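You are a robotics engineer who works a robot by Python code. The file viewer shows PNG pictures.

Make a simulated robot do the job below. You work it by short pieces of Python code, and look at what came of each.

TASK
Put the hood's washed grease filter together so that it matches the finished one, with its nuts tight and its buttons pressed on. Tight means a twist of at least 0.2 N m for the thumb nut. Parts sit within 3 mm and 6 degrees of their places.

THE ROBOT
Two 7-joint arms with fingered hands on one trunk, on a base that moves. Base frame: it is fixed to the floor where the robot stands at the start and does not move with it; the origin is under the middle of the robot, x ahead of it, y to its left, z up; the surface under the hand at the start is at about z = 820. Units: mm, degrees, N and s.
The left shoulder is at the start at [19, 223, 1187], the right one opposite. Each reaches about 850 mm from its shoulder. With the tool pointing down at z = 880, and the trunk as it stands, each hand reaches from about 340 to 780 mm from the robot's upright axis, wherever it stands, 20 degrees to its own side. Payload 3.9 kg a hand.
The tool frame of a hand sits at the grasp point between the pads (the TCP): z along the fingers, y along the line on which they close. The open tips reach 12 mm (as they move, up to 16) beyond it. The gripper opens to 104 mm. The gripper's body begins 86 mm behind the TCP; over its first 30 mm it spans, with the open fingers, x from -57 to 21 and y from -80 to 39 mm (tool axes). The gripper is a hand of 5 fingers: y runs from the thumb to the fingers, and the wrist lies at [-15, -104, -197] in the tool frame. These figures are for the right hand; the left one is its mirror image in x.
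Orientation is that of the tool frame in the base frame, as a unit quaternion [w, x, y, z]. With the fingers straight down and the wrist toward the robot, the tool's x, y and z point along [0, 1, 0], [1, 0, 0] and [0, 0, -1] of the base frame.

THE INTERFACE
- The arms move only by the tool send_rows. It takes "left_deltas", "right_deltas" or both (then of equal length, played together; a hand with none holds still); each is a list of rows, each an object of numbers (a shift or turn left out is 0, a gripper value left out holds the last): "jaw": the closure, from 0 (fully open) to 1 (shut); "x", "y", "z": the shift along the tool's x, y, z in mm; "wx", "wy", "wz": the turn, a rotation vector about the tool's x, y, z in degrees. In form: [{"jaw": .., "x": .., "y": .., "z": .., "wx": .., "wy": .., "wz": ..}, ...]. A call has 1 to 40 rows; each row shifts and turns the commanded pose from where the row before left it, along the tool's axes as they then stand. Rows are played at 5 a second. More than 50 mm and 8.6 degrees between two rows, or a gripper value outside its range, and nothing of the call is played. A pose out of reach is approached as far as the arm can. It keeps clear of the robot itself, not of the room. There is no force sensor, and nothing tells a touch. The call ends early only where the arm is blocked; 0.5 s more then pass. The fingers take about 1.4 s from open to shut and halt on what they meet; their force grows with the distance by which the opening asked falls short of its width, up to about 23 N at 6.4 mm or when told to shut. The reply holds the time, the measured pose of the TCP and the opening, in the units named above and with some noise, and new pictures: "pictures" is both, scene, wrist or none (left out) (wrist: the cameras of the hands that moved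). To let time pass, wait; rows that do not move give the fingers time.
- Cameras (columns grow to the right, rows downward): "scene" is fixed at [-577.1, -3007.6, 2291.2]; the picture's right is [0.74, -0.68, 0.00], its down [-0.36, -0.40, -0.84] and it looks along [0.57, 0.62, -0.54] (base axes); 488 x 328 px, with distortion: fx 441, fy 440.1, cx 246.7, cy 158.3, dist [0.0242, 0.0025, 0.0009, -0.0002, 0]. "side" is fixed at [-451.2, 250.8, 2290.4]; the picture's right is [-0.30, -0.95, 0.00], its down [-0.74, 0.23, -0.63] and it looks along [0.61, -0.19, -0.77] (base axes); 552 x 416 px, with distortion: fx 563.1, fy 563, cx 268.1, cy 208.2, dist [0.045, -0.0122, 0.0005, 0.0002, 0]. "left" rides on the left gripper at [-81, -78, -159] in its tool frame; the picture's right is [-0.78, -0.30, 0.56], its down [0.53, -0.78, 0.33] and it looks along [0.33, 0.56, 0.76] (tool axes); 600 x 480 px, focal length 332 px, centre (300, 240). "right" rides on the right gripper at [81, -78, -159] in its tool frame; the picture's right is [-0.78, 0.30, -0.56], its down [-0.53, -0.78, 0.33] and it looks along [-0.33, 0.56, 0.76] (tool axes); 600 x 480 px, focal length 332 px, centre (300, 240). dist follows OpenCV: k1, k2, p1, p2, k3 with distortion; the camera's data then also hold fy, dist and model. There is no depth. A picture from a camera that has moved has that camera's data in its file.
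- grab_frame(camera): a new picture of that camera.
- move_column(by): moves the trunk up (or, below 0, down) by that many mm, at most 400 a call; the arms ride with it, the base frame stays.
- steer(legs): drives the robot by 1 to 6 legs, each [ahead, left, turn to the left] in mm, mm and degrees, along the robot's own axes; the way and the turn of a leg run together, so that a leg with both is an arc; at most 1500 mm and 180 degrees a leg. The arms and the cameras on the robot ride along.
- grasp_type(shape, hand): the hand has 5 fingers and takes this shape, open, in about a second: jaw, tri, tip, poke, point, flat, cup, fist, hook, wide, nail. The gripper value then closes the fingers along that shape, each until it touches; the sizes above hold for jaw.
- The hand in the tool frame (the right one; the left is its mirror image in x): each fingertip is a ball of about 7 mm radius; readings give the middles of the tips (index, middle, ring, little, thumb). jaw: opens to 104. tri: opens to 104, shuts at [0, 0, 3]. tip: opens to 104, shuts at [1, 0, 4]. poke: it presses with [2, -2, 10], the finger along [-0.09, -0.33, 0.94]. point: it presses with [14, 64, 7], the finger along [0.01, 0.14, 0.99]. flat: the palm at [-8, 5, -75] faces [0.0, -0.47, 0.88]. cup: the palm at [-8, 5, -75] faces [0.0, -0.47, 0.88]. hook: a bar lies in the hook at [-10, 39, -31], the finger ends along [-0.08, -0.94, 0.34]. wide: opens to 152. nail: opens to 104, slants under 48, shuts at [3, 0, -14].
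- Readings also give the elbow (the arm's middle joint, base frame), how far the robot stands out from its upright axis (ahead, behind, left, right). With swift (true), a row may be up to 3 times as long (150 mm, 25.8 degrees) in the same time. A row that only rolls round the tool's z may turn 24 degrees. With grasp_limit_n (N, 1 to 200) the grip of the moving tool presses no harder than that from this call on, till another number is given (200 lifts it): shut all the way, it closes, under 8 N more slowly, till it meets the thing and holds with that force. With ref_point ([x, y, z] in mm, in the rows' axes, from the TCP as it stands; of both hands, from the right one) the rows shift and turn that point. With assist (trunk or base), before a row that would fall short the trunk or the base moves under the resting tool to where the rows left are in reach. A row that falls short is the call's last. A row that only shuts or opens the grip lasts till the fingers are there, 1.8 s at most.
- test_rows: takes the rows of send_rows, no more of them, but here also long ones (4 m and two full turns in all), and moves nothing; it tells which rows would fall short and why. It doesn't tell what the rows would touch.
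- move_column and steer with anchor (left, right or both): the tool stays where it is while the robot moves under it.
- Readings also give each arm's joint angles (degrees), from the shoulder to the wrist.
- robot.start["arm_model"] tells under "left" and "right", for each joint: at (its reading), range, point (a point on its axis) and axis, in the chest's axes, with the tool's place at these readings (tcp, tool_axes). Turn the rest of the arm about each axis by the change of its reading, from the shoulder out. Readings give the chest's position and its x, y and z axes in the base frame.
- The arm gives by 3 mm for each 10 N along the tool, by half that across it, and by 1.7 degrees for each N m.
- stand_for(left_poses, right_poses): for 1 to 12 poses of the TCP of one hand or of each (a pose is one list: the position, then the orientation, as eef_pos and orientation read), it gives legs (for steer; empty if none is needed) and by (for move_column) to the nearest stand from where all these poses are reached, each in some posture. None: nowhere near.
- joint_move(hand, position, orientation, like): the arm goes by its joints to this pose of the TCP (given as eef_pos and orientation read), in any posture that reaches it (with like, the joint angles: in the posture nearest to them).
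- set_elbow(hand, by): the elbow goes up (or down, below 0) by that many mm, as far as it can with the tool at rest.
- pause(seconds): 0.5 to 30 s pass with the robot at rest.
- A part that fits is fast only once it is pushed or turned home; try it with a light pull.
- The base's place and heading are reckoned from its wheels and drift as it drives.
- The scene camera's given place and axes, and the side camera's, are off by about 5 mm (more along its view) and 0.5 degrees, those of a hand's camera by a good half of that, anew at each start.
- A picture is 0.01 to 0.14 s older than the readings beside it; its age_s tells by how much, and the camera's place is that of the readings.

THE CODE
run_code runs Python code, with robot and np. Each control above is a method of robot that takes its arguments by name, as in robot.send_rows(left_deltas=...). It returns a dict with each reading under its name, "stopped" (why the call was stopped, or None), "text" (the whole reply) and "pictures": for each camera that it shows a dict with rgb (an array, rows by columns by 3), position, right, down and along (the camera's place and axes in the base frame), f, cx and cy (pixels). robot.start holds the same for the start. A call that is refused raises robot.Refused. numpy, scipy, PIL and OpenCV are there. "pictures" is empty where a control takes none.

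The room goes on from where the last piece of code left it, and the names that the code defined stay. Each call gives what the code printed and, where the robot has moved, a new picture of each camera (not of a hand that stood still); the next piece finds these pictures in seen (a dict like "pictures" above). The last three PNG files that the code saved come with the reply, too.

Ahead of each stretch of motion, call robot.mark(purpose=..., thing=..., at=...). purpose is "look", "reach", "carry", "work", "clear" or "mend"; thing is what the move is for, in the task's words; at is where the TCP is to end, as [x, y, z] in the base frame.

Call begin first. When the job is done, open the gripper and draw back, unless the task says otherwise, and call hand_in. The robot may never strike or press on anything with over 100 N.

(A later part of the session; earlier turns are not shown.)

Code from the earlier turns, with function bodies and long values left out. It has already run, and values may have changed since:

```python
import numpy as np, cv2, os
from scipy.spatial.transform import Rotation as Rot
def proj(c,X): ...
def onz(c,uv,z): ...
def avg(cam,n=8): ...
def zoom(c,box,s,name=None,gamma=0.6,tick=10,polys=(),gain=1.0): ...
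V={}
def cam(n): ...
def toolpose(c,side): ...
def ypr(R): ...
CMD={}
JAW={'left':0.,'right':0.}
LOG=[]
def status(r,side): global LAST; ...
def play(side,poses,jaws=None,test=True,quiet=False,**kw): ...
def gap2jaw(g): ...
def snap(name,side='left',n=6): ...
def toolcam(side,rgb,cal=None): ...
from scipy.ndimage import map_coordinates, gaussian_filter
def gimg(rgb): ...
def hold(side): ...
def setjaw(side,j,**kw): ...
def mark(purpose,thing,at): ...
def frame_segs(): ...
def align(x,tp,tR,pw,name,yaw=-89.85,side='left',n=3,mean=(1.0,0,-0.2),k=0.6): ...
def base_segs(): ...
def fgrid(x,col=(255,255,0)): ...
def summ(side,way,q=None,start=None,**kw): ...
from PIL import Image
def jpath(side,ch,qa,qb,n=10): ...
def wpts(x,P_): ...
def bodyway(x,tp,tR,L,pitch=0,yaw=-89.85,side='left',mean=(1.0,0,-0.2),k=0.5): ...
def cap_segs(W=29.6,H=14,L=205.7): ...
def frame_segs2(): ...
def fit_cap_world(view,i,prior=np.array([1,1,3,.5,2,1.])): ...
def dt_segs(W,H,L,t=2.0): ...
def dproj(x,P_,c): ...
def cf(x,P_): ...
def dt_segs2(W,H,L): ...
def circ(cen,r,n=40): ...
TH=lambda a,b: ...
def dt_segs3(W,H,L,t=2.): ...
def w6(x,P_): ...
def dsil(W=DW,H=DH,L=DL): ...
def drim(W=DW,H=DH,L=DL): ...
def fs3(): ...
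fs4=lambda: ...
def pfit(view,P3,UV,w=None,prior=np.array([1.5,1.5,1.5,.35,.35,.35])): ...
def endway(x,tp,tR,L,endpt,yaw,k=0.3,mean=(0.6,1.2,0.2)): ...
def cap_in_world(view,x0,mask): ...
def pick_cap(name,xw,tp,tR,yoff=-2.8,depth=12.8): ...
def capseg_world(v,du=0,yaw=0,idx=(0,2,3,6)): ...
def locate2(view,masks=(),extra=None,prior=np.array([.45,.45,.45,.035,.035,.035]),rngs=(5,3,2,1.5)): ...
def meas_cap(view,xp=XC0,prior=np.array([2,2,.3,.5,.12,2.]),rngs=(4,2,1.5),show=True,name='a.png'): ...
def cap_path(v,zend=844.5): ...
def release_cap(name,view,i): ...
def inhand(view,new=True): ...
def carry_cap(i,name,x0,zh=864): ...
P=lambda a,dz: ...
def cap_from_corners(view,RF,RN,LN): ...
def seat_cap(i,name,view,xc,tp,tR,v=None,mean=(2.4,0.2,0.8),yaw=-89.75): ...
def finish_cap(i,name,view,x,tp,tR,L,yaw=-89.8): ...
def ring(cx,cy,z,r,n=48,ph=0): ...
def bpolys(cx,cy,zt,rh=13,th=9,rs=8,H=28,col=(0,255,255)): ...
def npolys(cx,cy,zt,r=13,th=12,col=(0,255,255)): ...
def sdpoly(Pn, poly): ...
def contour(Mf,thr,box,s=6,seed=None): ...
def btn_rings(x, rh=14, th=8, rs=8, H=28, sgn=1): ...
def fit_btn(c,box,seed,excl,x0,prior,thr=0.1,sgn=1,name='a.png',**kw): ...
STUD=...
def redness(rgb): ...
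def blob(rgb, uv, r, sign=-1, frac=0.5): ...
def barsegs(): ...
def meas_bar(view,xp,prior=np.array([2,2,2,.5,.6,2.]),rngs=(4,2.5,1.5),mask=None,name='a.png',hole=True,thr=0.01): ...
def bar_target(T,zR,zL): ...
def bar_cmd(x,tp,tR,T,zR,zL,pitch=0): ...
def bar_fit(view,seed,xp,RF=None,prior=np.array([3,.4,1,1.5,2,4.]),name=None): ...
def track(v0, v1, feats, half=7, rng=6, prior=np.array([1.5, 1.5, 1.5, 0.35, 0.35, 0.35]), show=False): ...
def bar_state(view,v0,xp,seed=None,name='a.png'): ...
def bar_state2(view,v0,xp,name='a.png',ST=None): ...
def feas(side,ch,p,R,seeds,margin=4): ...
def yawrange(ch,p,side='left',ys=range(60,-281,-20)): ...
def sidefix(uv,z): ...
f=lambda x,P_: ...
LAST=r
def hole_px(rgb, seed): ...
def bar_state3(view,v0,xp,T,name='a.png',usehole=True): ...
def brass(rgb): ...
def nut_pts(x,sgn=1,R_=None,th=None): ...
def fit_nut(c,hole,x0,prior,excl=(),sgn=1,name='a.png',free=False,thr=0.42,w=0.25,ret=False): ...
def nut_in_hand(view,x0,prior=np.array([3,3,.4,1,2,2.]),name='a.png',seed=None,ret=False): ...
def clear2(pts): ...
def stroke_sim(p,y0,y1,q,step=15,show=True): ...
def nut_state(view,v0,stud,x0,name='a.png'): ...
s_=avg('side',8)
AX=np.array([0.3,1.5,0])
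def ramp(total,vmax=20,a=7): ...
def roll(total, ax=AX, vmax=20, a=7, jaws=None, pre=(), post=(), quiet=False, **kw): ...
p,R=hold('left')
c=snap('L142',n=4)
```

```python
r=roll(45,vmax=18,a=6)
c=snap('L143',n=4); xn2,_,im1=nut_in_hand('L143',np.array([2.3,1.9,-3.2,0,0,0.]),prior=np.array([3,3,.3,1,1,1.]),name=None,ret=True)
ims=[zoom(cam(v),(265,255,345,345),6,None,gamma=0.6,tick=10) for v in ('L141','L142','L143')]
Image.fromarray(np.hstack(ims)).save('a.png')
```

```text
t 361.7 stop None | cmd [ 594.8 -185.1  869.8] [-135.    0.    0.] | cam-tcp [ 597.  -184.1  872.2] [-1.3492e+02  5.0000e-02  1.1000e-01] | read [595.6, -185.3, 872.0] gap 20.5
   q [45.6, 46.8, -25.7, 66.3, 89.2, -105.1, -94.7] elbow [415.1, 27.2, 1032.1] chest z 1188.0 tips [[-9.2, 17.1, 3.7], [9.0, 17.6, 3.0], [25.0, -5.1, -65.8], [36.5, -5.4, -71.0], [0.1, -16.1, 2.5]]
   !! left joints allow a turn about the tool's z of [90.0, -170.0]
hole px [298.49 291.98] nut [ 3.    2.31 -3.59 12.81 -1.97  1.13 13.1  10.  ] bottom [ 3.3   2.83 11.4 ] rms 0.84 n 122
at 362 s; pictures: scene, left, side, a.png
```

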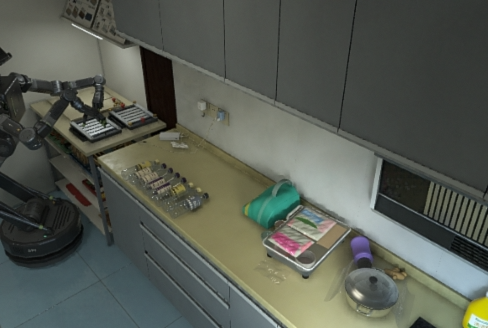

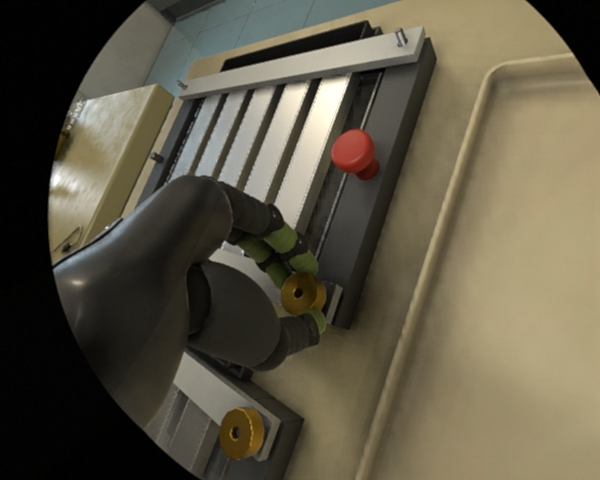

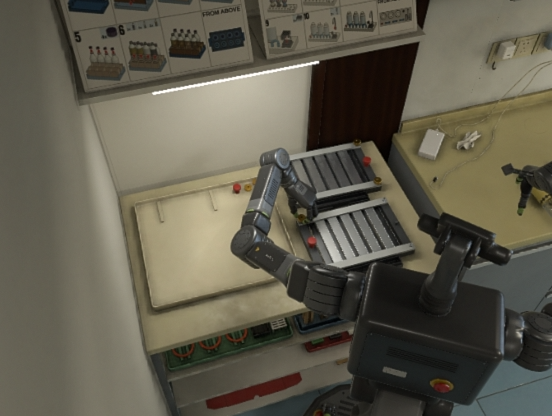

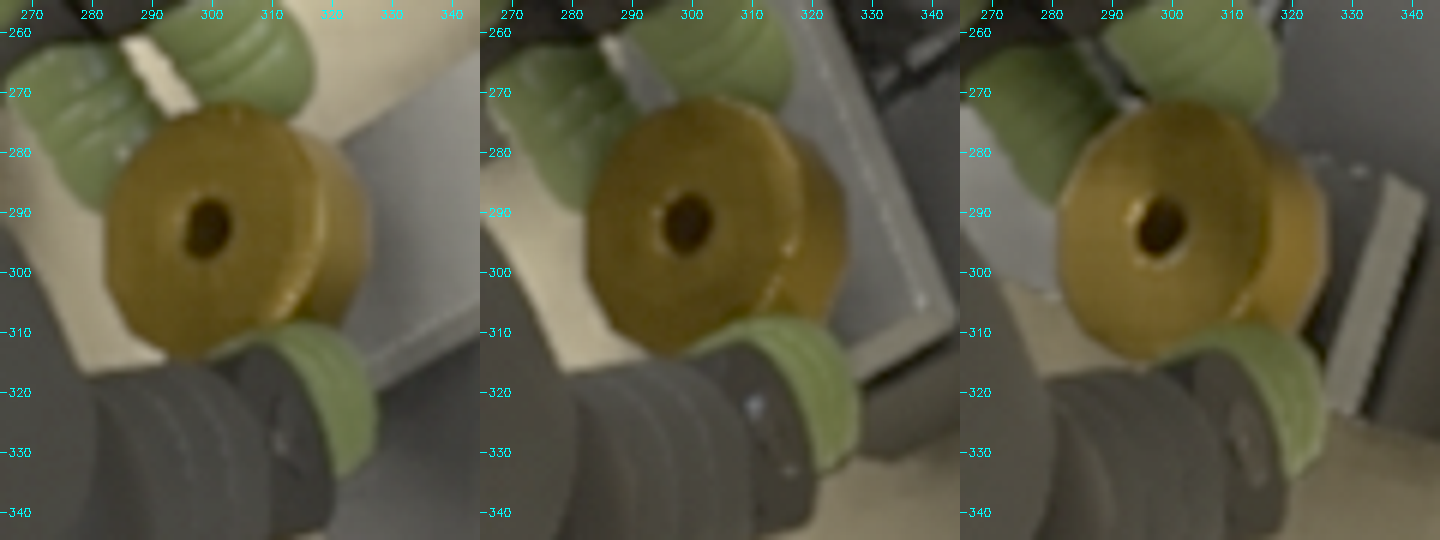

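```python
r=robot.set_elbow(hand='left',by=105); status(r,'left')
r=roll(75,vmax=18,a=6)
c=snap('L144',n=4); xn2,_,im1=nut_in_hand('L144',np.array([2.3,1.9,-3.2,0,0,0.]),prior=np.array([3,3,.3,1,1,1.]),name=None,ret=True)
ims=[zoom(cam(v),(265,255,345,345),6,None,gamma=0.6,tick=10) for v in ('L142','L143','L144')]
Image.fromarray(np.hstack(ims)).save('a.png')
```

```text
t 363.7 stop None | cmd [ 594.8 -185.1  869.8] [-135.    0.    0.] | cam-tcp [ 597.3 -183.4  872.3] [-1.35e+02  2.10e-01 -4.00e-02] | read [595.9, -185.0, 871.6] gap 20.4
   q [76.7, 59.4, -87.3, 66.5, 124.2, -82.6, -101.2] elbow [441.9, 54.3, 1134.9] chest z 1185.6 tips [[-8.9, 16.9, 2.7], [9.3, 17.8, 3.9], [25.0, -5.1, -65.8], [36.5, -5.4, -71.0], [0.1, -16.1, 2.5]]
t 365.5 stop None | cmd [ 595.4 -186.9  869.8] [150.   0.   0.] | cam-tcp [ 598.  -187.5  869.8] [ 1.502e+02  1.500e-01 -7.000e-02] | read [597.3, -187.5, 871.0] gap 20.2
   q [82.4, 41.7, -95.6, 56.6, 102.5, -111.2, -160.5] elbow [467.4, -41.8, 1142.1] chest z 1185.8 tips [[-8.9, 16.9, 2.7], [10.3, 17.3, 3.9], [25.0, -5.1, -65.8], [36.5, -5.4, -71.0], [-1.1, -17.4, 2.4]]
   !! left joints allow a turn about the tool's z of [10.0, -320.0]
hole px [297.91 293.27] nut [ 2.94  1.66 -3.72 24.46 -2.35  5.22 13.1  10.  ] bottom [ 4.3   2.27 11.2 ] rms 0.82 n 113
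at 365 s; pictures: scene, left, side, a.png
```

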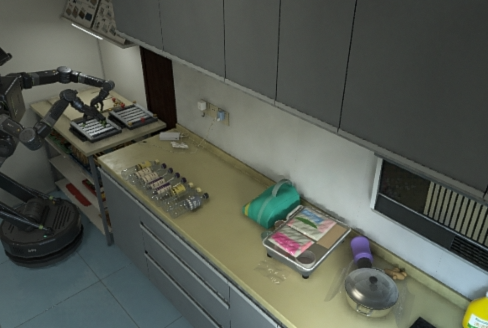

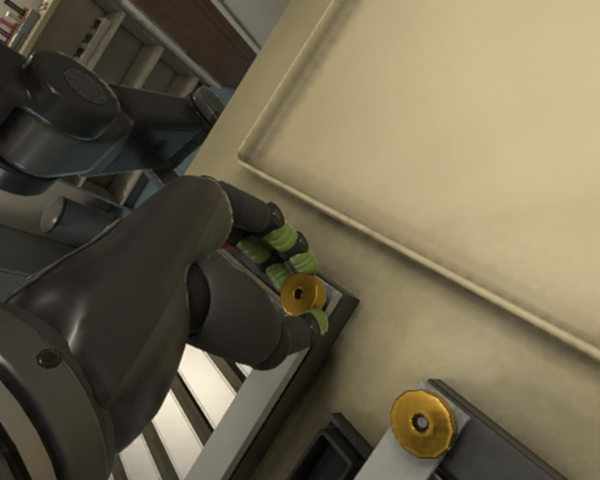

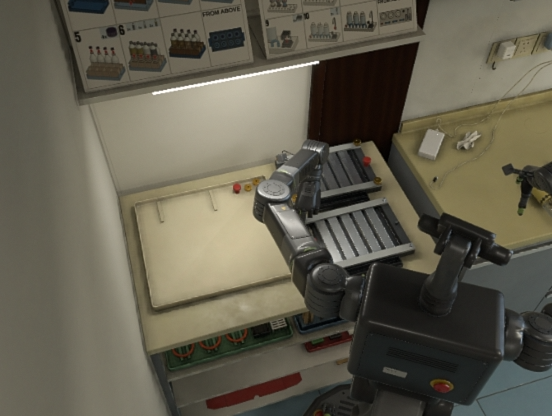

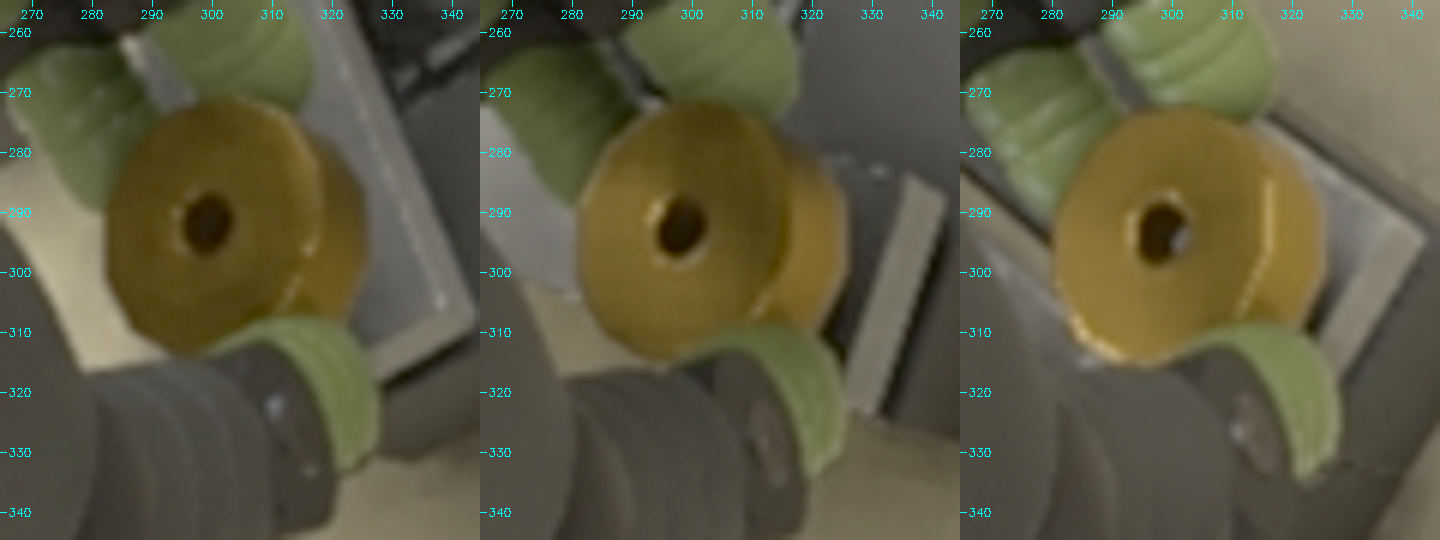

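```python
def axis_ticks(c,cx,cy,zt,ds=(0,2,4,6,8),r=2.6): return [(ring(cx,cy,zt-d,r),col) for d,col in zip(ds,[(0,255,255),(0,255,0),(255,255,0),(255,128,0),(255,0,0)])]
ims=[]
for v,u in (('L144',(297.9,293.3)),('L144',(419.5,421.5)),('L133',(483.5,78.5)),('L136',(300.7,189.6))):
    c=cam(v); zt=874 if u[0]==297.9 else 875; m=onz(c,u,zt); print(v,m.round(1))
    b=(int(u[0])-14,int(u[1])-14,int(u[0])+14,int(u[1])+14)
    ims.append(np.vstack([zoom(c,b,12,None,gamma=0.6,tick=10),zoom(c,b,12,None,gamma=0.6,tick=10,polys=axis_ticks(c,m[0],m[1],zt,ds=(0,3,6)))]))
Image.fromarray(np.hstack(ims)).save('a.png')
zoom(cam('L144'),(370,360,490,480),8,'b.png',gamma=0.6,tick=10)
```

```text
L144 [ 595.5 -189.4  874. ]
L144 [ 684.6 -199.5  875. ]
L133 [ 672.8 -488.4  875. ]
L136 [ 682.9 -198.2  875. ]
at 365 s; pictures: a.png, b.png
```

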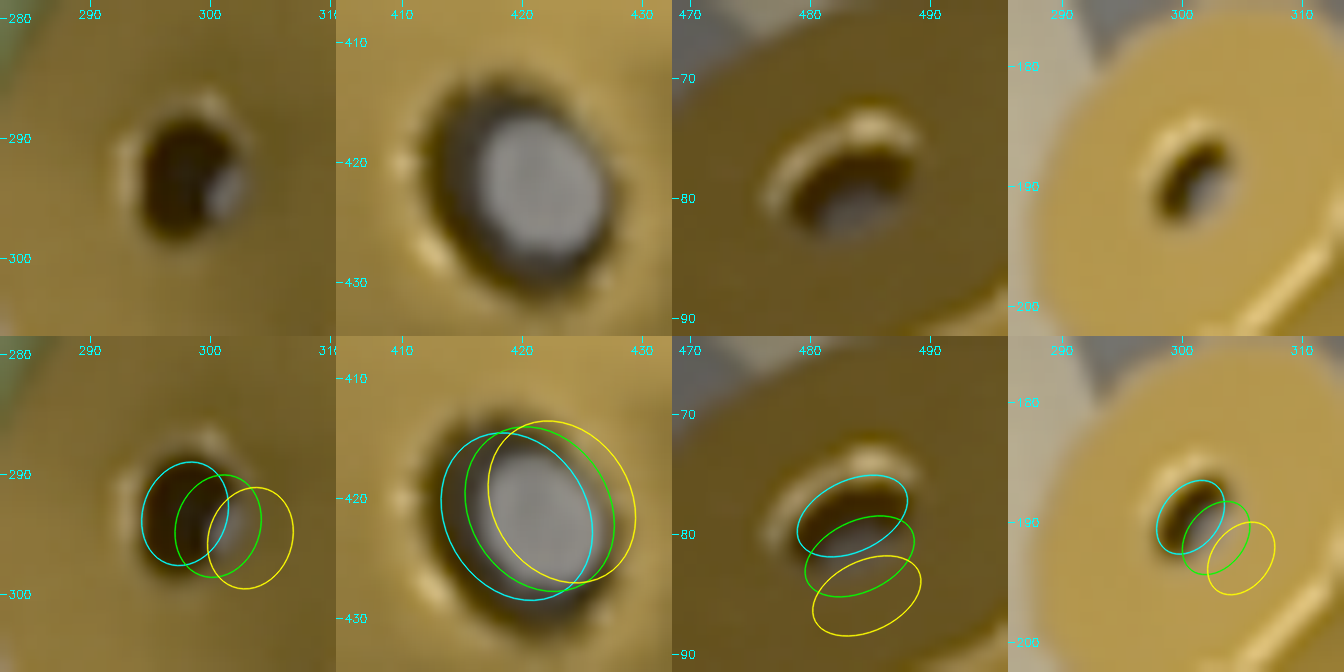

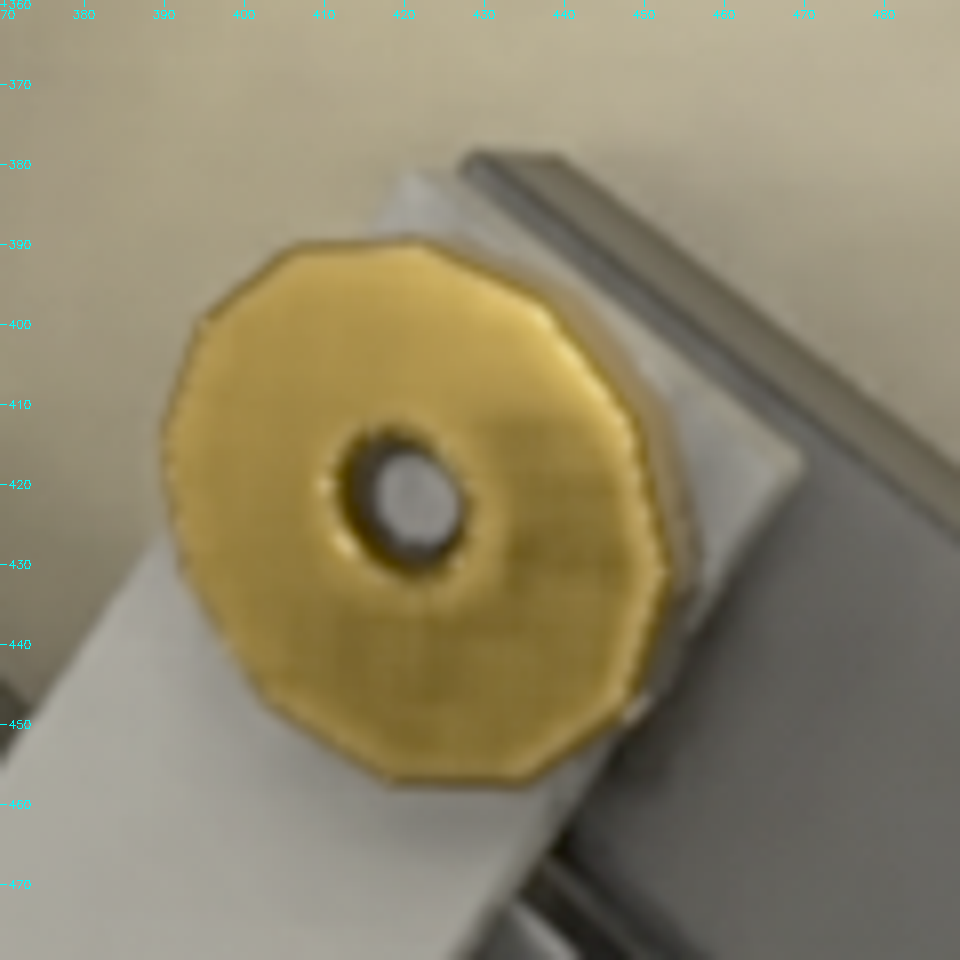

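```python
g=gap2jaw(33)
r=roll(-230,vmax=22,a=7,pre=[dict(jaw=g),dict(z=-2.2,jaw=g)])
c=snap('L145',n=4); zoom(c,(265,245,365,355),8,'b.png',gamma=0.6,tick=10)
TH_N=[(296,335),(300,325),(310,318),(322,317),(332,323),(336,340),(296,345)]
xn2,_=nut_in_hand('L145',np.array([2.3,1.9,-1.5,0,0,0.]),prior=np.array([3,3,.5,1,.3,.3]))
```

```text
t 370.1 stop None | cmd [ 592.7 -187.2  872. ] [20.  0.  0.] | cam-tcp [ 593.5 -187.1  872.2] [20.01 -0.14 -0.45] | read [593.0, -185.4, 872.1] gap 34.2
   q [62.7, 63.9, -76.5, 111.8, 37.1, -90.4, 103.1] elbow [419.9, 87.0, 1112.1] chest z 1186.8 tips [[-7.9, 23.2, 4.5], [8.1, 23.8, 3.5], [24.6, -6.9, -54.0], [36.1, -8.1, -62.0], [-0.3, -25.1, 3.5]]
   !! left joints allow a turn about the tool's z of [240.0, -80.0]
hole px [300.47 292.39] nut [ 2.79  2.54 -1.87 24.92 -0.2   0.17 13.1  10.  ] bottom [ 2.83  2.59 13.13] rms 0.61 n 128
at 370 s; pictures: scene, left, side, b.png, a.png
```

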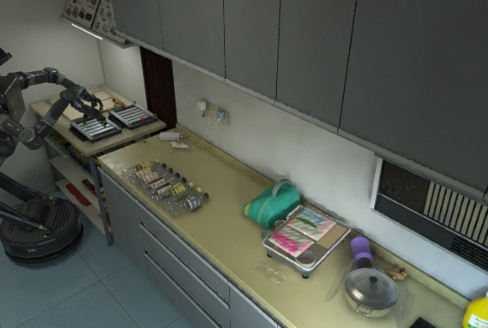

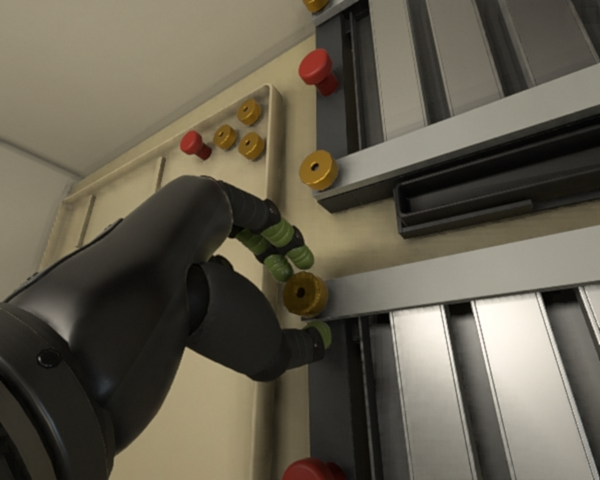

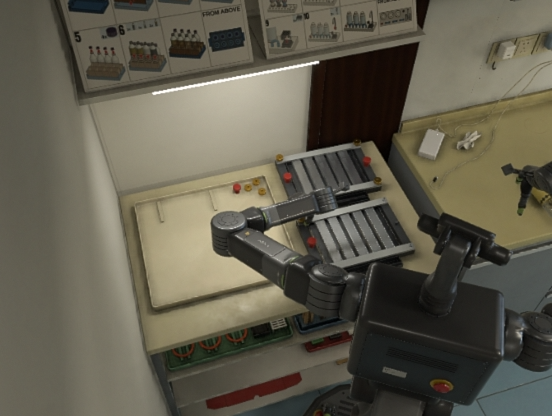

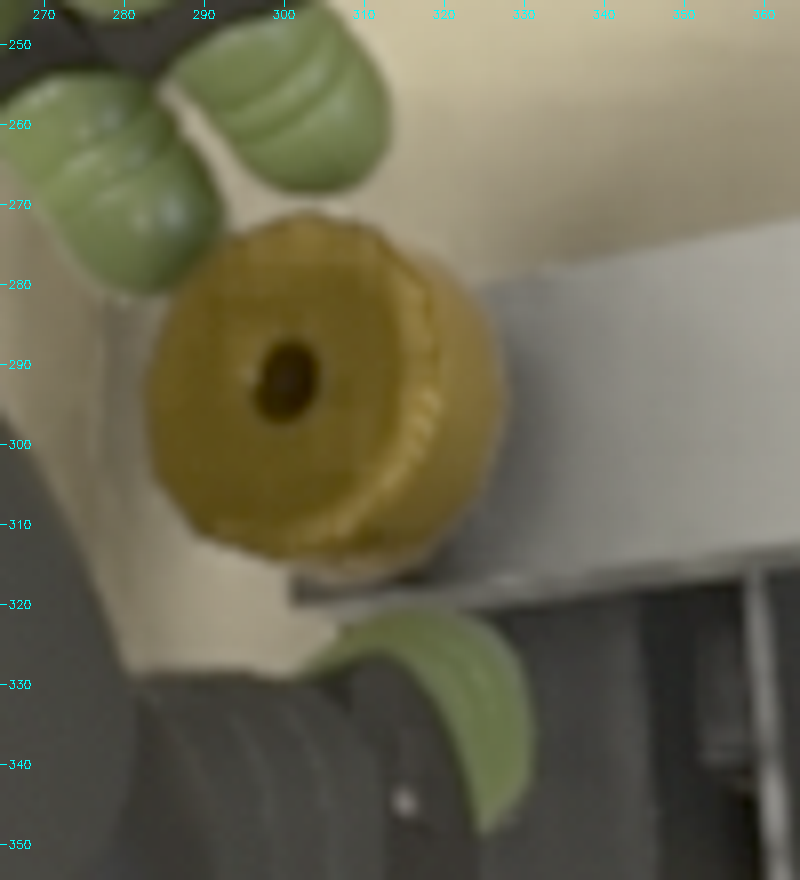

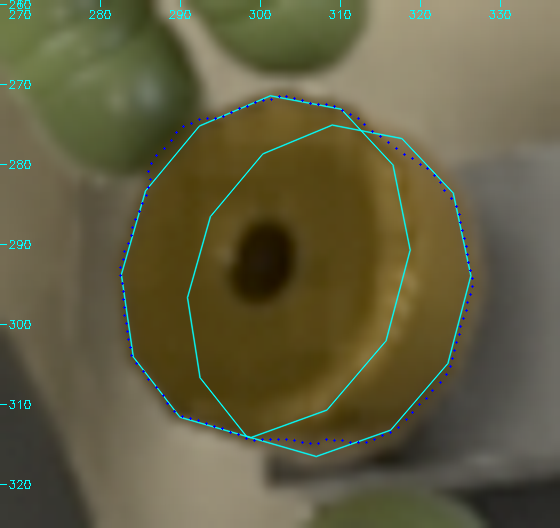

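```python
def phase(view,x,show=False):
    # turn of the twelve-sided rim in the tool frame, from the 12th harmonic of its outline
    tc=toolcam('left',V[view]['rgb']); G=gimg(tc['rgb']); out=[]; A=[];b=[]
    for k,(z,t0,t1) in enumerate(((0.6,-45,125),(9.7,165,255))):
        th=np.radians(np.arange(t0,t1,1.5)); rr=np.arange(11.3,14.7,0.1)
        P_=np.stack([x[0]+rr[None]*np.cos(th)[:,None],x[1]+rr[None]*np.sin(th)[:,None],np.full((len(th),len(rr)),x[2]+z)],-1)
        uv=proj(tc,P_.reshape(-1,3)); prof=np.stack([map_coordinates(G[...,ch],[uv[:,1],uv[:,0]],order=3,mode='nearest') for ch in range(3)],-1).reshape(len(th),len(rr),3)
        a_,b_=prof[:,:4].mean(1),prof[:,-4:].mean(1); d=b_-a_; n2=(d**2).sum(1)
        fr=((prof-a_[:,None])*d[:,None]).sum(-1)/n2[:,None]; r=rr[-1]-np.clip(fr,0,1).sum(1)*0.1; w=np.clip(np.sqrt(n2)/0.12,0,1)
        t=(th-th.mean())/np.ptp(th)*2; M=np.zeros((len(th),2+2*6)); M[:,0]=np.cos(12*th); M[:,1]=np.sin(12*th)
        for j in range(6 if k==0 else 3): M[:,2+6*k+j]=t**j
        A.append(M*w[:,None]); b.append(r*w); out.append((th,r))
    s=np.linalg.lstsq(np.vstack(A),np.concatenate(b),rcond=None)[0]; ph=np.degrees(np.arctan2(s[1],s[0]))/12%30
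    return round(ph,1),round(float(np.hypot(*s[:2])),3)
for v,x in (('L136',[2.3,1.86,-3.17]),('L138',[2.53,2,-3.15]),('L141',[2.85,1.94,-3.19]),('L142',[2.43,2.28,-3.28]),('L143',[3,2.3,-3.59]),('L144',[2.94,1.66,-3.72]),('L145',[2.79,2.54,-1.87])): print(v,phase(v,x))
TH_O=TH_N; TH_C=[(290,322),(294,312),(303,307),(314,305.5),(324,310),(329,325),(290,335)]; TH_N=TH_C
def turn_rows(total,dz,vmax=20,a=7):
    rows=[dict(wz=float(w)) for w in ramp(total,vmax,a)]; rows[0]['z']=dz*0.6; rows[-1]['z']=dz*0.4; return rows
def nutlook(view,z=-1.9):
    snap(view,n=4); x,_=nut_in_hand(view,np.array([2.5,2,z,0,0,0.]),prior=np.array([3,3,.1,1,.2,.2]),name=None); print('   phase',phase(view,x),'yaw',ypr(CMD['left'][1])[0].round(1)); return x
def strip(vs,name='a.png'): Image.fromarray(np.hstack([zoom(cam(v),(265,255,345,345),5,None,gamma=0.6,tick=10) for v in vs])).save(name)
setjaw('left',1.0,grasp_limit_n=200); nutlook('L146')
rows=turn_rows(150,1.8); r=roll(0.001,pre=rows)
nutlook('L147'); strip(['L145','L146','L147'])
```

```text
L136 (np.float64(4.1), 0.102)
L138 (np.float64(4.0), 0.116)
L141 (np.float64(2.3), 0.132)
L142 (np.float64(3.5), 0.106)
L143 (np.float64(14.9), 0.052)
L144 (np.float64(17.1), 0.015)
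L145 (np.float64(27.7), 0.063)
t 372.1 stop None | cmd [ 592.7 -187.2  872. ] [20.  0.  0.] | cam-tcp [ 594.1 -186.7  872.3] [19.87 -0.14 -0.34] | read [594.4, -184.9, 871.4] gap 19.6
   q [62.8, 64.0, -76.5, 111.8, 37.1, -90.4, 102.9] elbow [419.9, 87.0, 1112.1] chest z 1186.8 tips [[-8.8, 16.4, 3.5], [10.6, 15.1, 3.0], [25.9, -6.0, -64.4], [35.8, -6.9, -68.8], [-0.2, -17.6, 1.9]]
   !! left joints allow a turn about the tool's z of [240.0, -80.0]
hole px [301.17 293.03] nut [ 2.43  2.04 -1.93 23.58 -0.06  0.1  13.1  10.  ] bottom [ 2.45  2.05 13.07] rms 0.59 n 103
   phase (np.float64(28.0), 0.158) yaw 20.0
t 374.7 stop None | cmd [ 594.7 -185.1  870.2] [-130.    0.    0.] | cam-tcp [ 597.9 -185.4  871.8] [-1.3027e+02 -3.0000e-02  3.8000e-01] | read [596.0, -184.4, 871.3] gap 18.6
   q [69.4, 60.7, -76.0, 68.9, 119.4, -82.0, -95.5] elbow [435.4, 66.3, 1121.5] chest z 1184.4 tips [[-9.1, 16.4, 4.1], [10.3, 16.4, 3.0], [25.9, -3.6, -65.7], [37.1, -6.0, -71.0], [0.5, -16.2, 1.8]]
   !! left joints allow a turn about the tool's z of [90.0, -240.0]
hole px [299.27 292.73] nut [ 3.47  2.5  -1.95 20.12 -0.08  0.1  13.11 10.  ] bottom [ 3.5   2.52 13.05] rms 0.55 n 103
   phase (np.float64(20.2), 0.081) yaw -130.0
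at 375 s; pictures: scene, left, side, a.png
```

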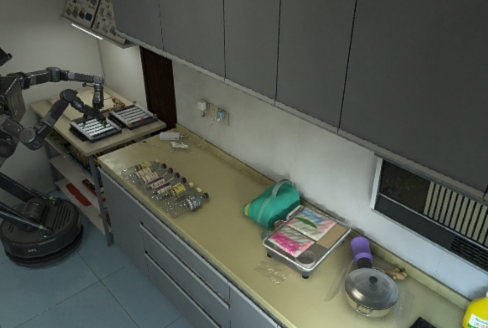

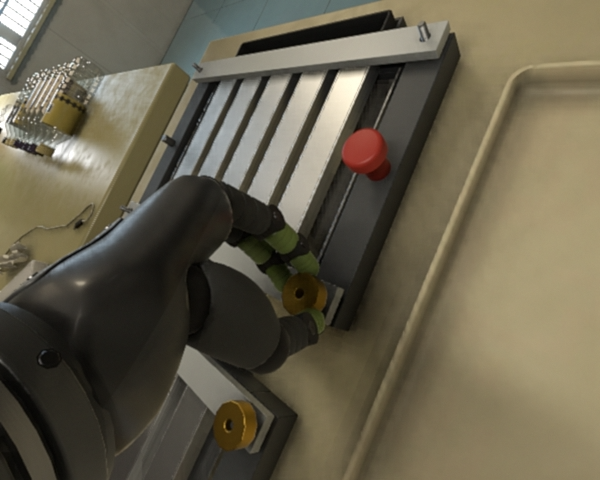

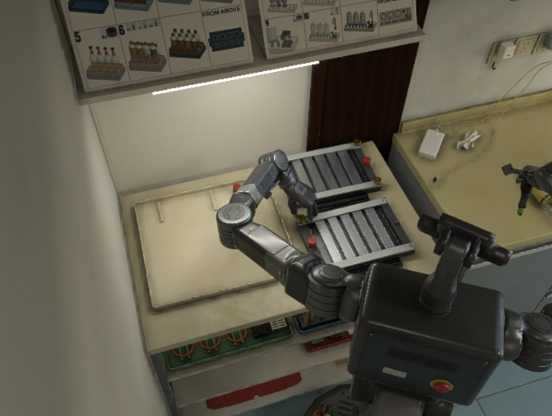

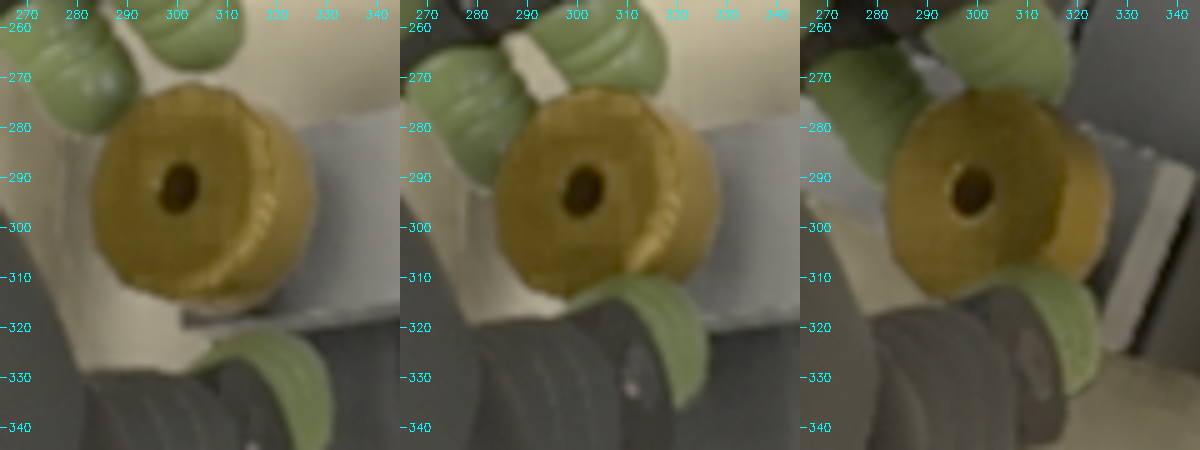

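```python
def unroll(view,x,z=0.3):
    tc=toolcam('left',V[view]['rgb']); th=np.radians(np.arange(-60,270,0.25)); rr=np.arange(15,10.6,-0.03)
    P_=np.stack([x[0]+rr[:,None]*np.cos(th)[None],x[1]+rr[:,None]*np.sin(th)[None],np.full((len(rr),len(th)),x[2]+z)],-1)
    uv=proj(tc,P_.reshape(-1,3)).reshape(len(rr),len(th),2).astype(np.float32)
    im=cv2.remap(tc['rgb'],uv[...,0],uv[...,1],cv2.INTER_CUBIC); im=(255*(im/255.)**0.6).astype(np.uint8).copy()
    for a in range(-60,270,30): cv2.line(im,(int((a+60)*4),0),(int((a+60)*4),12),(0,255,255),1); cv2.putText(im,str(a),(int((a+60)*4)+2,12),0,0.4,(0,255,255),1)
    cv2.putText(im,view,(2,140),0,0.5,(255,255,255),1); return im
XV={'L138':[2.53,2,-3.15],'L141':[2.85,1.94,-3.19],'L142':[2.43,2.28,-3.28],'L143':[3,2.3,-3.59],'L144':[2.94,1.66,-3.72],'L145':[2.79,2.54,-1.87],'L146':[2.43,2.04,-1.93],'L147':[3.47,2.5,-1.95]}
Image.fromarray(np.vstack([unroll(v,x) for v,x in XV.items()])).save('a.png')
```

```text
at 375 s; pictures: a.png
```

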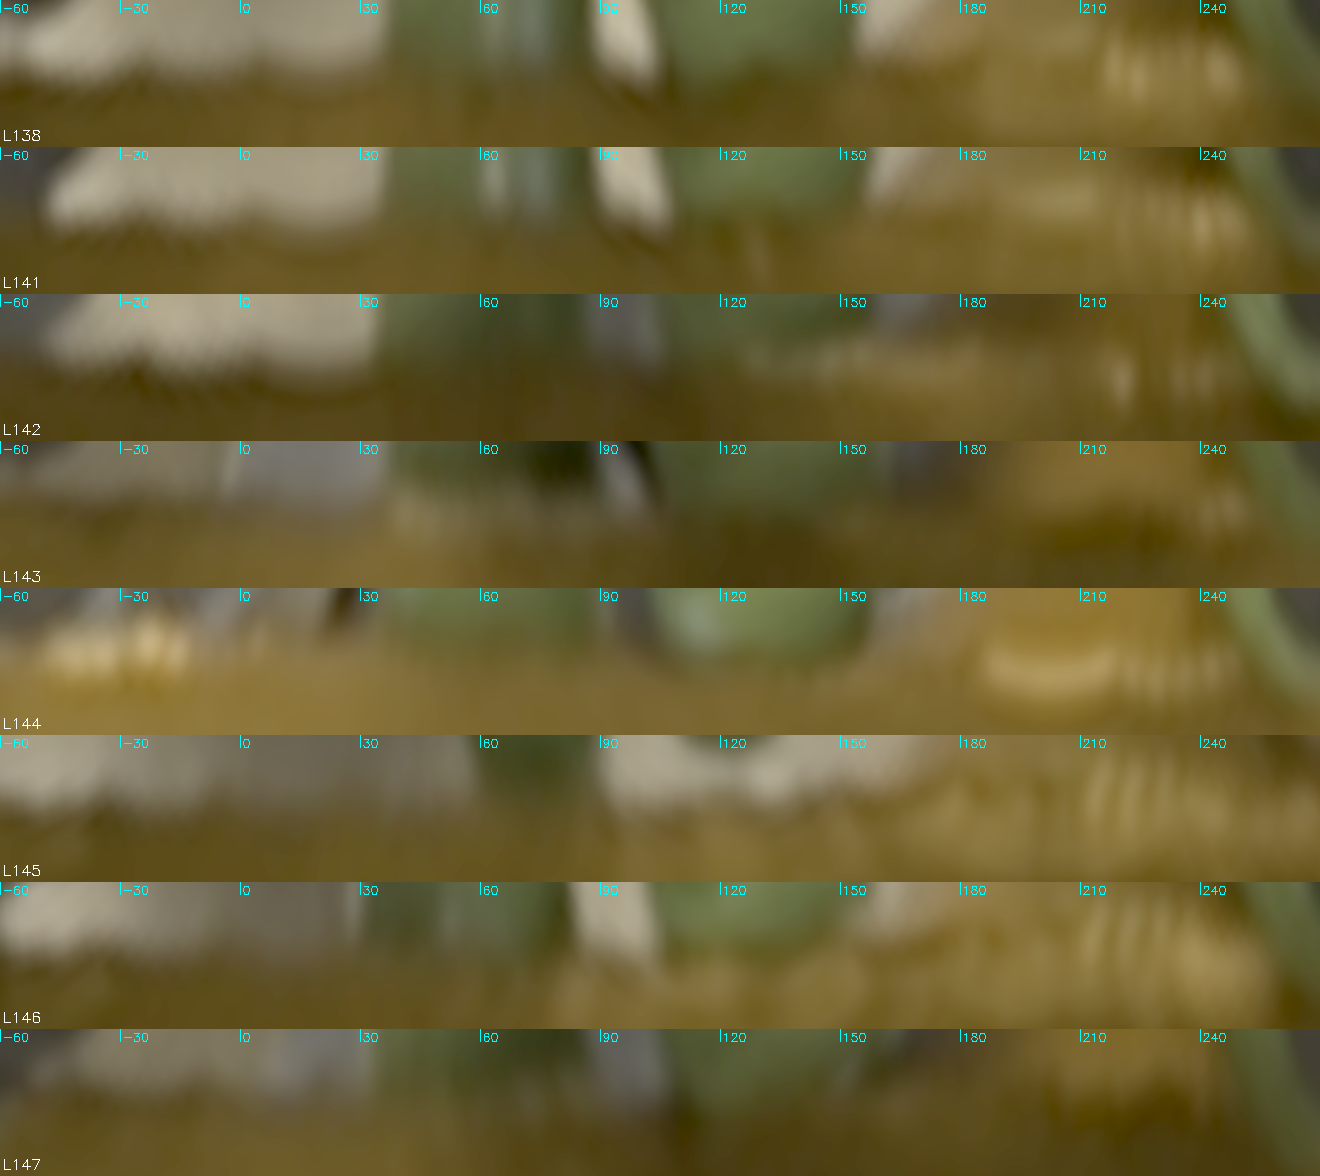

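```python
import inspect
snap('L148',n=8)
Image.fromarray(V['L148']['rgb'].astype(np.uint8)).resize((1200,960),Image.LANCZOS).save('a.png')
strip(['L138','L144','L148'],'b.png')
print(LAST['left_joint angles'],LAST['left_eef_pos'],LAST['left_finger_gap'],LAST['left_fingertips'])
for l in LOG[-14:]: print(l[1]['t'],l[4][0].round(1),ypr(l[4][1]).round(1),l[2].round(1),ypr(l[3]).round(2),l[1]['left_finger_gap'])
```

```text
[69.4, 60.7, -76.0, 68.9, 119.4, -82.0, -95.5] [596.0, -184.4, 871.3] 18.6 [[-9.1, 16.4, 4.1], [10.3, 16.4, 3.0], [25.9, -3.6, -65.7], [37.1, -6.0, -71.0], [0.5, -16.2, 1.8]]
350.5 [747.4 -63.2 840.3] [-0.1  0.3  0.1] [748.7 -63.6 841.1] [0.07 0.16 0.22] 21.3
353.4 [ 594.9 -178.8  890.2] [0. 0. 0.] [ 594.6 -179.4  892. ] [0.14 0.06 0.23] 21.5
354.5 [ 591.8 -187.5  882.5] [0. 0. 0.] [ 591.9 -189.   882.3] [ 0.1  -0.13 -0.05] 21.5
356.0 [ 591.8 -187.5  878.5] [0. 0. 0.] [ 592.5 -188.1  878.8] [ 0.11 -0.21 -0.13] 21.5
356.7 [ 590.9 -187.7  875.5] [0. 0. 0.] [ 593.1 -185.7  876. ] [ 0.06 -0.21 -0.03] 21.5
357.6 [ 590.1 -188.6  872.5] [0. 0. 0.] [ 591.6 -187.8  873.4] [ 0.13 -0.19 -0.09] 20.7
358.5 [ 592.5 -186.7  869.8] [0. 0. 0.] [ 594.  -186.8  873.5] [-0.02 -0.19 -0.14] 19.4
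360.3 [ 593.7 -184.9  869.8] [-90.   0.   0.] [ 595.2 -184.9  872.7] [-89.91  -0.3    0.41] 19.2
361.7 [ 594.8 -185.1  869.8] [-135.    0.    0.] [ 597.  -184.1  872.2] [-1.3492e+02  5.0000e-02  1.1000e-01] 20.5
363.7 [ 594.8 -185.1  869.8] [-135.    0.    0.] [ 597.3 -183.4  872.3] [-1.35e+02  2.10e-01 -4.00e-02] 20.4
365.5 [ 595.4 -186.9  869.8] [150.   0.   0.] [ 598.  -187.5  869.8] [ 1.502e+02  1.500e-01 -7.000e-02] 20.2
370.1 [ 592.7 -187.2  872. ] [20.  0.  0.] [ 593.5 -187.1  872.2] [20.01 -0.14 -0.45] 34.2
372.1 [ 592.7 -187.2  872. ] [20.  0.  0.] [ 594.1 -186.7  872.3] [19.87 -0.14 -0.34] 19.6
374.7 [ 594.7 -185.1  870.2] [-130.    0.    0.] [ 597.9 -185.4  871.8] [-1.3027e+02 -3.0000e-02  3.8000e-01] 18.6
at 375 s; pictures: a.png, b.png
```

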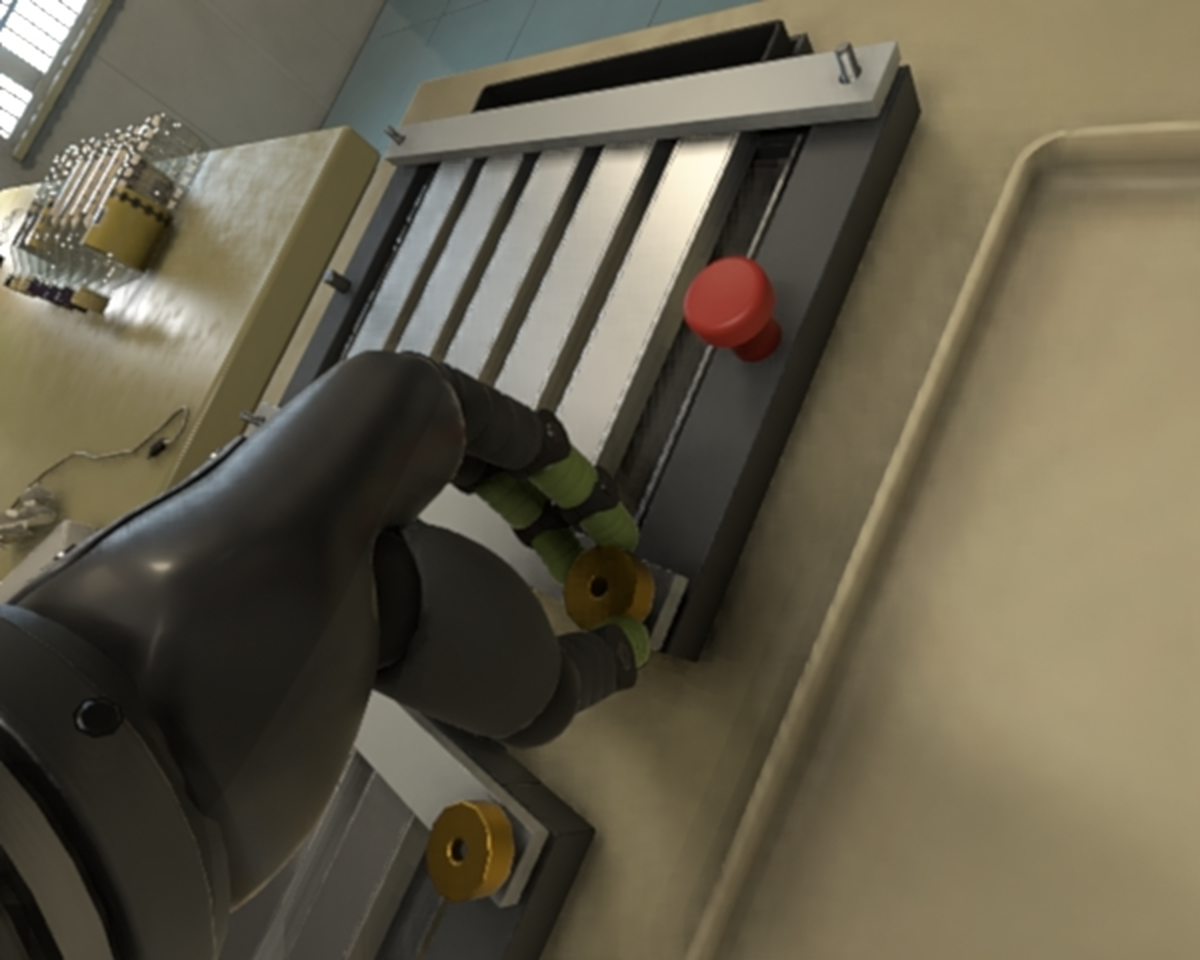

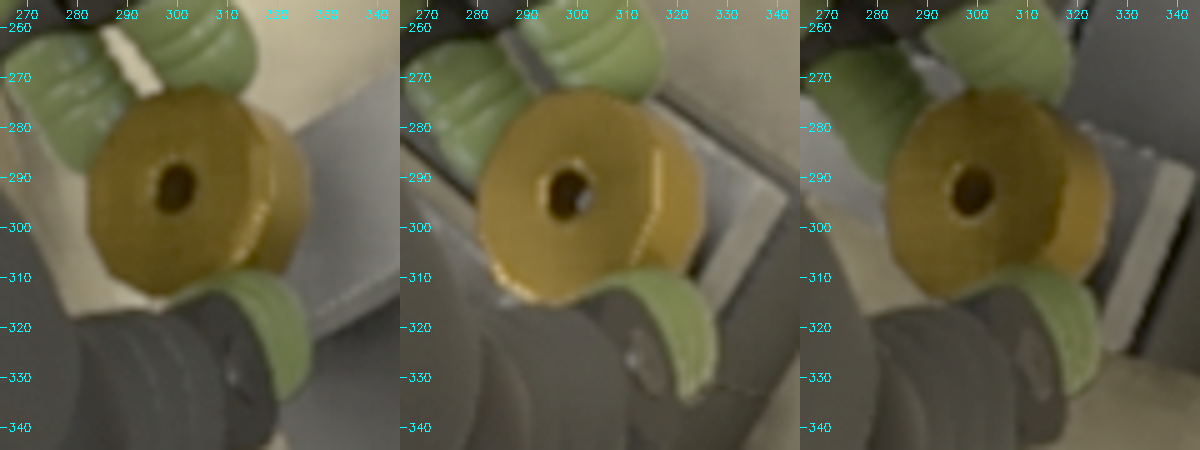

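```python
snap('L148',n=16)
c=cam('L148')
Image.fromarray(np.hstack([zoom(c,(275,265,335,325),10,None,gamma=0.5,tick=10),zoom(c,(205,395,265,455),10,None,gamma=0.5,tick=10)])).save('a.png')
Image.fromarray(np.hstack([zoom(cam(v),(286,280,314,308),14,None,gamma=0.45,tick=10) for v in ['L144','L146','L148']])).save('b.png')
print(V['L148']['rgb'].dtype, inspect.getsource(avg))
```

```text
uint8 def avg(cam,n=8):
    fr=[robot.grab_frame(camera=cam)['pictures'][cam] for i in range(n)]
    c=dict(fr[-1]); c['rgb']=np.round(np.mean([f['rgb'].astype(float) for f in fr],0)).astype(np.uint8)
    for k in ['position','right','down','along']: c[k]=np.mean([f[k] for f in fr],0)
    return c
at 375 s; pictures: a.png, b.png
```

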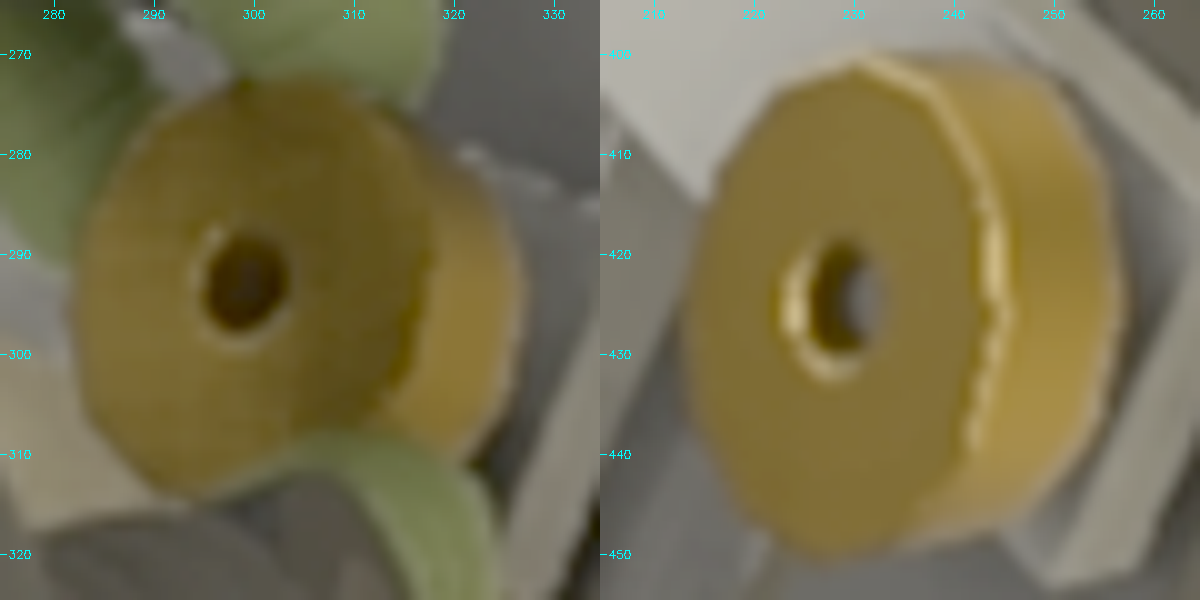

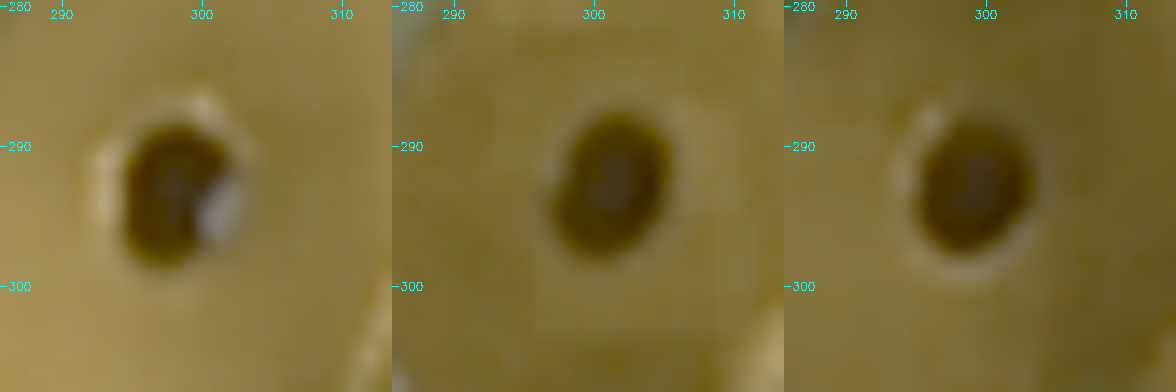

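```python
def yawavg(n=12):
    ys=[];ps=[]
    for i in range(n):
        c=robot.grab_frame(camera='left')['pictures']['left']; p,R=toolpose(c,'left'); ys.append(ypr(R)); ps.append(p)
    return np.mean(ps,0).round(2),np.mean(ys,0).round(2),np.std(ys,0).round(2)
print(yawavg())
x148=nutlook('L148')
robot.mark(purpose='work',thing='thumb nut on the far left stud',at=[595,-186,870])
roll(0.001,pre=turn_rows(75,0.5))
print(yawavg())
x149=nutlook('L149')
Image.fromarray(np.vstack([unroll('L148',x148),unroll('L149',x149)])).save('a.png'); strip(['L146','L148','L149'],'b.png')
```

```text
(array([ 597.88, -185.45,  871.77]), array([-1.3027e+02, -3.0000e-02,  3.8000e-01]), array([0., 0., 0.]))
hole px [299.32 292.71] nut [ 3.48  2.52 -1.95 19.26 -0.08  0.1  13.11 10.  ] bottom [ 3.5   2.54 13.05] rms 0.51 n 102
   phase (np.float64(19.7), 0.075) yaw -130.0
t 376.3 stop None | cmd [ 595.5 -186.8  869.7] [155.   0.   0.] | cam-tcp [ 596.6 -188.4  872.5] [154.73   0.19  -0.25] | read [596.6, -187.1, 872.0] gap 18.5
   q [78.4, 41.9, -87.2, 55.6, 99.1, -113.5, -156.5] elbow [465.0, -42.5, 1131.3] chest z 1186.7 tips [[-9.1, 16.4, 4.1], [8.4, 15.0, 2.9], [25.9, -3.6, -65.7], [37.1, -6.0, -71.0], [0.0, -16.8, 1.1]]
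   !! left joints allow a turn about the tool's z of [20.0, -310.0]
(array([ 596.59, -188.38,  872.5 ]), array([154.73,   0.19,  -0.25]), array([0., 0., 0.]))
hole px [299.76 293.94] nut [ 3.42  2.2  -1.93 16.34 -0.1   0.11 13.1  10.  ] bottom [ 3.44  2.22 13.07] rms 0.61 n 101
   phase (np.float64(17.3), 0.138) yaw 155.0
at 376 s; pictures: scene, left, side, a.png, b.png
```

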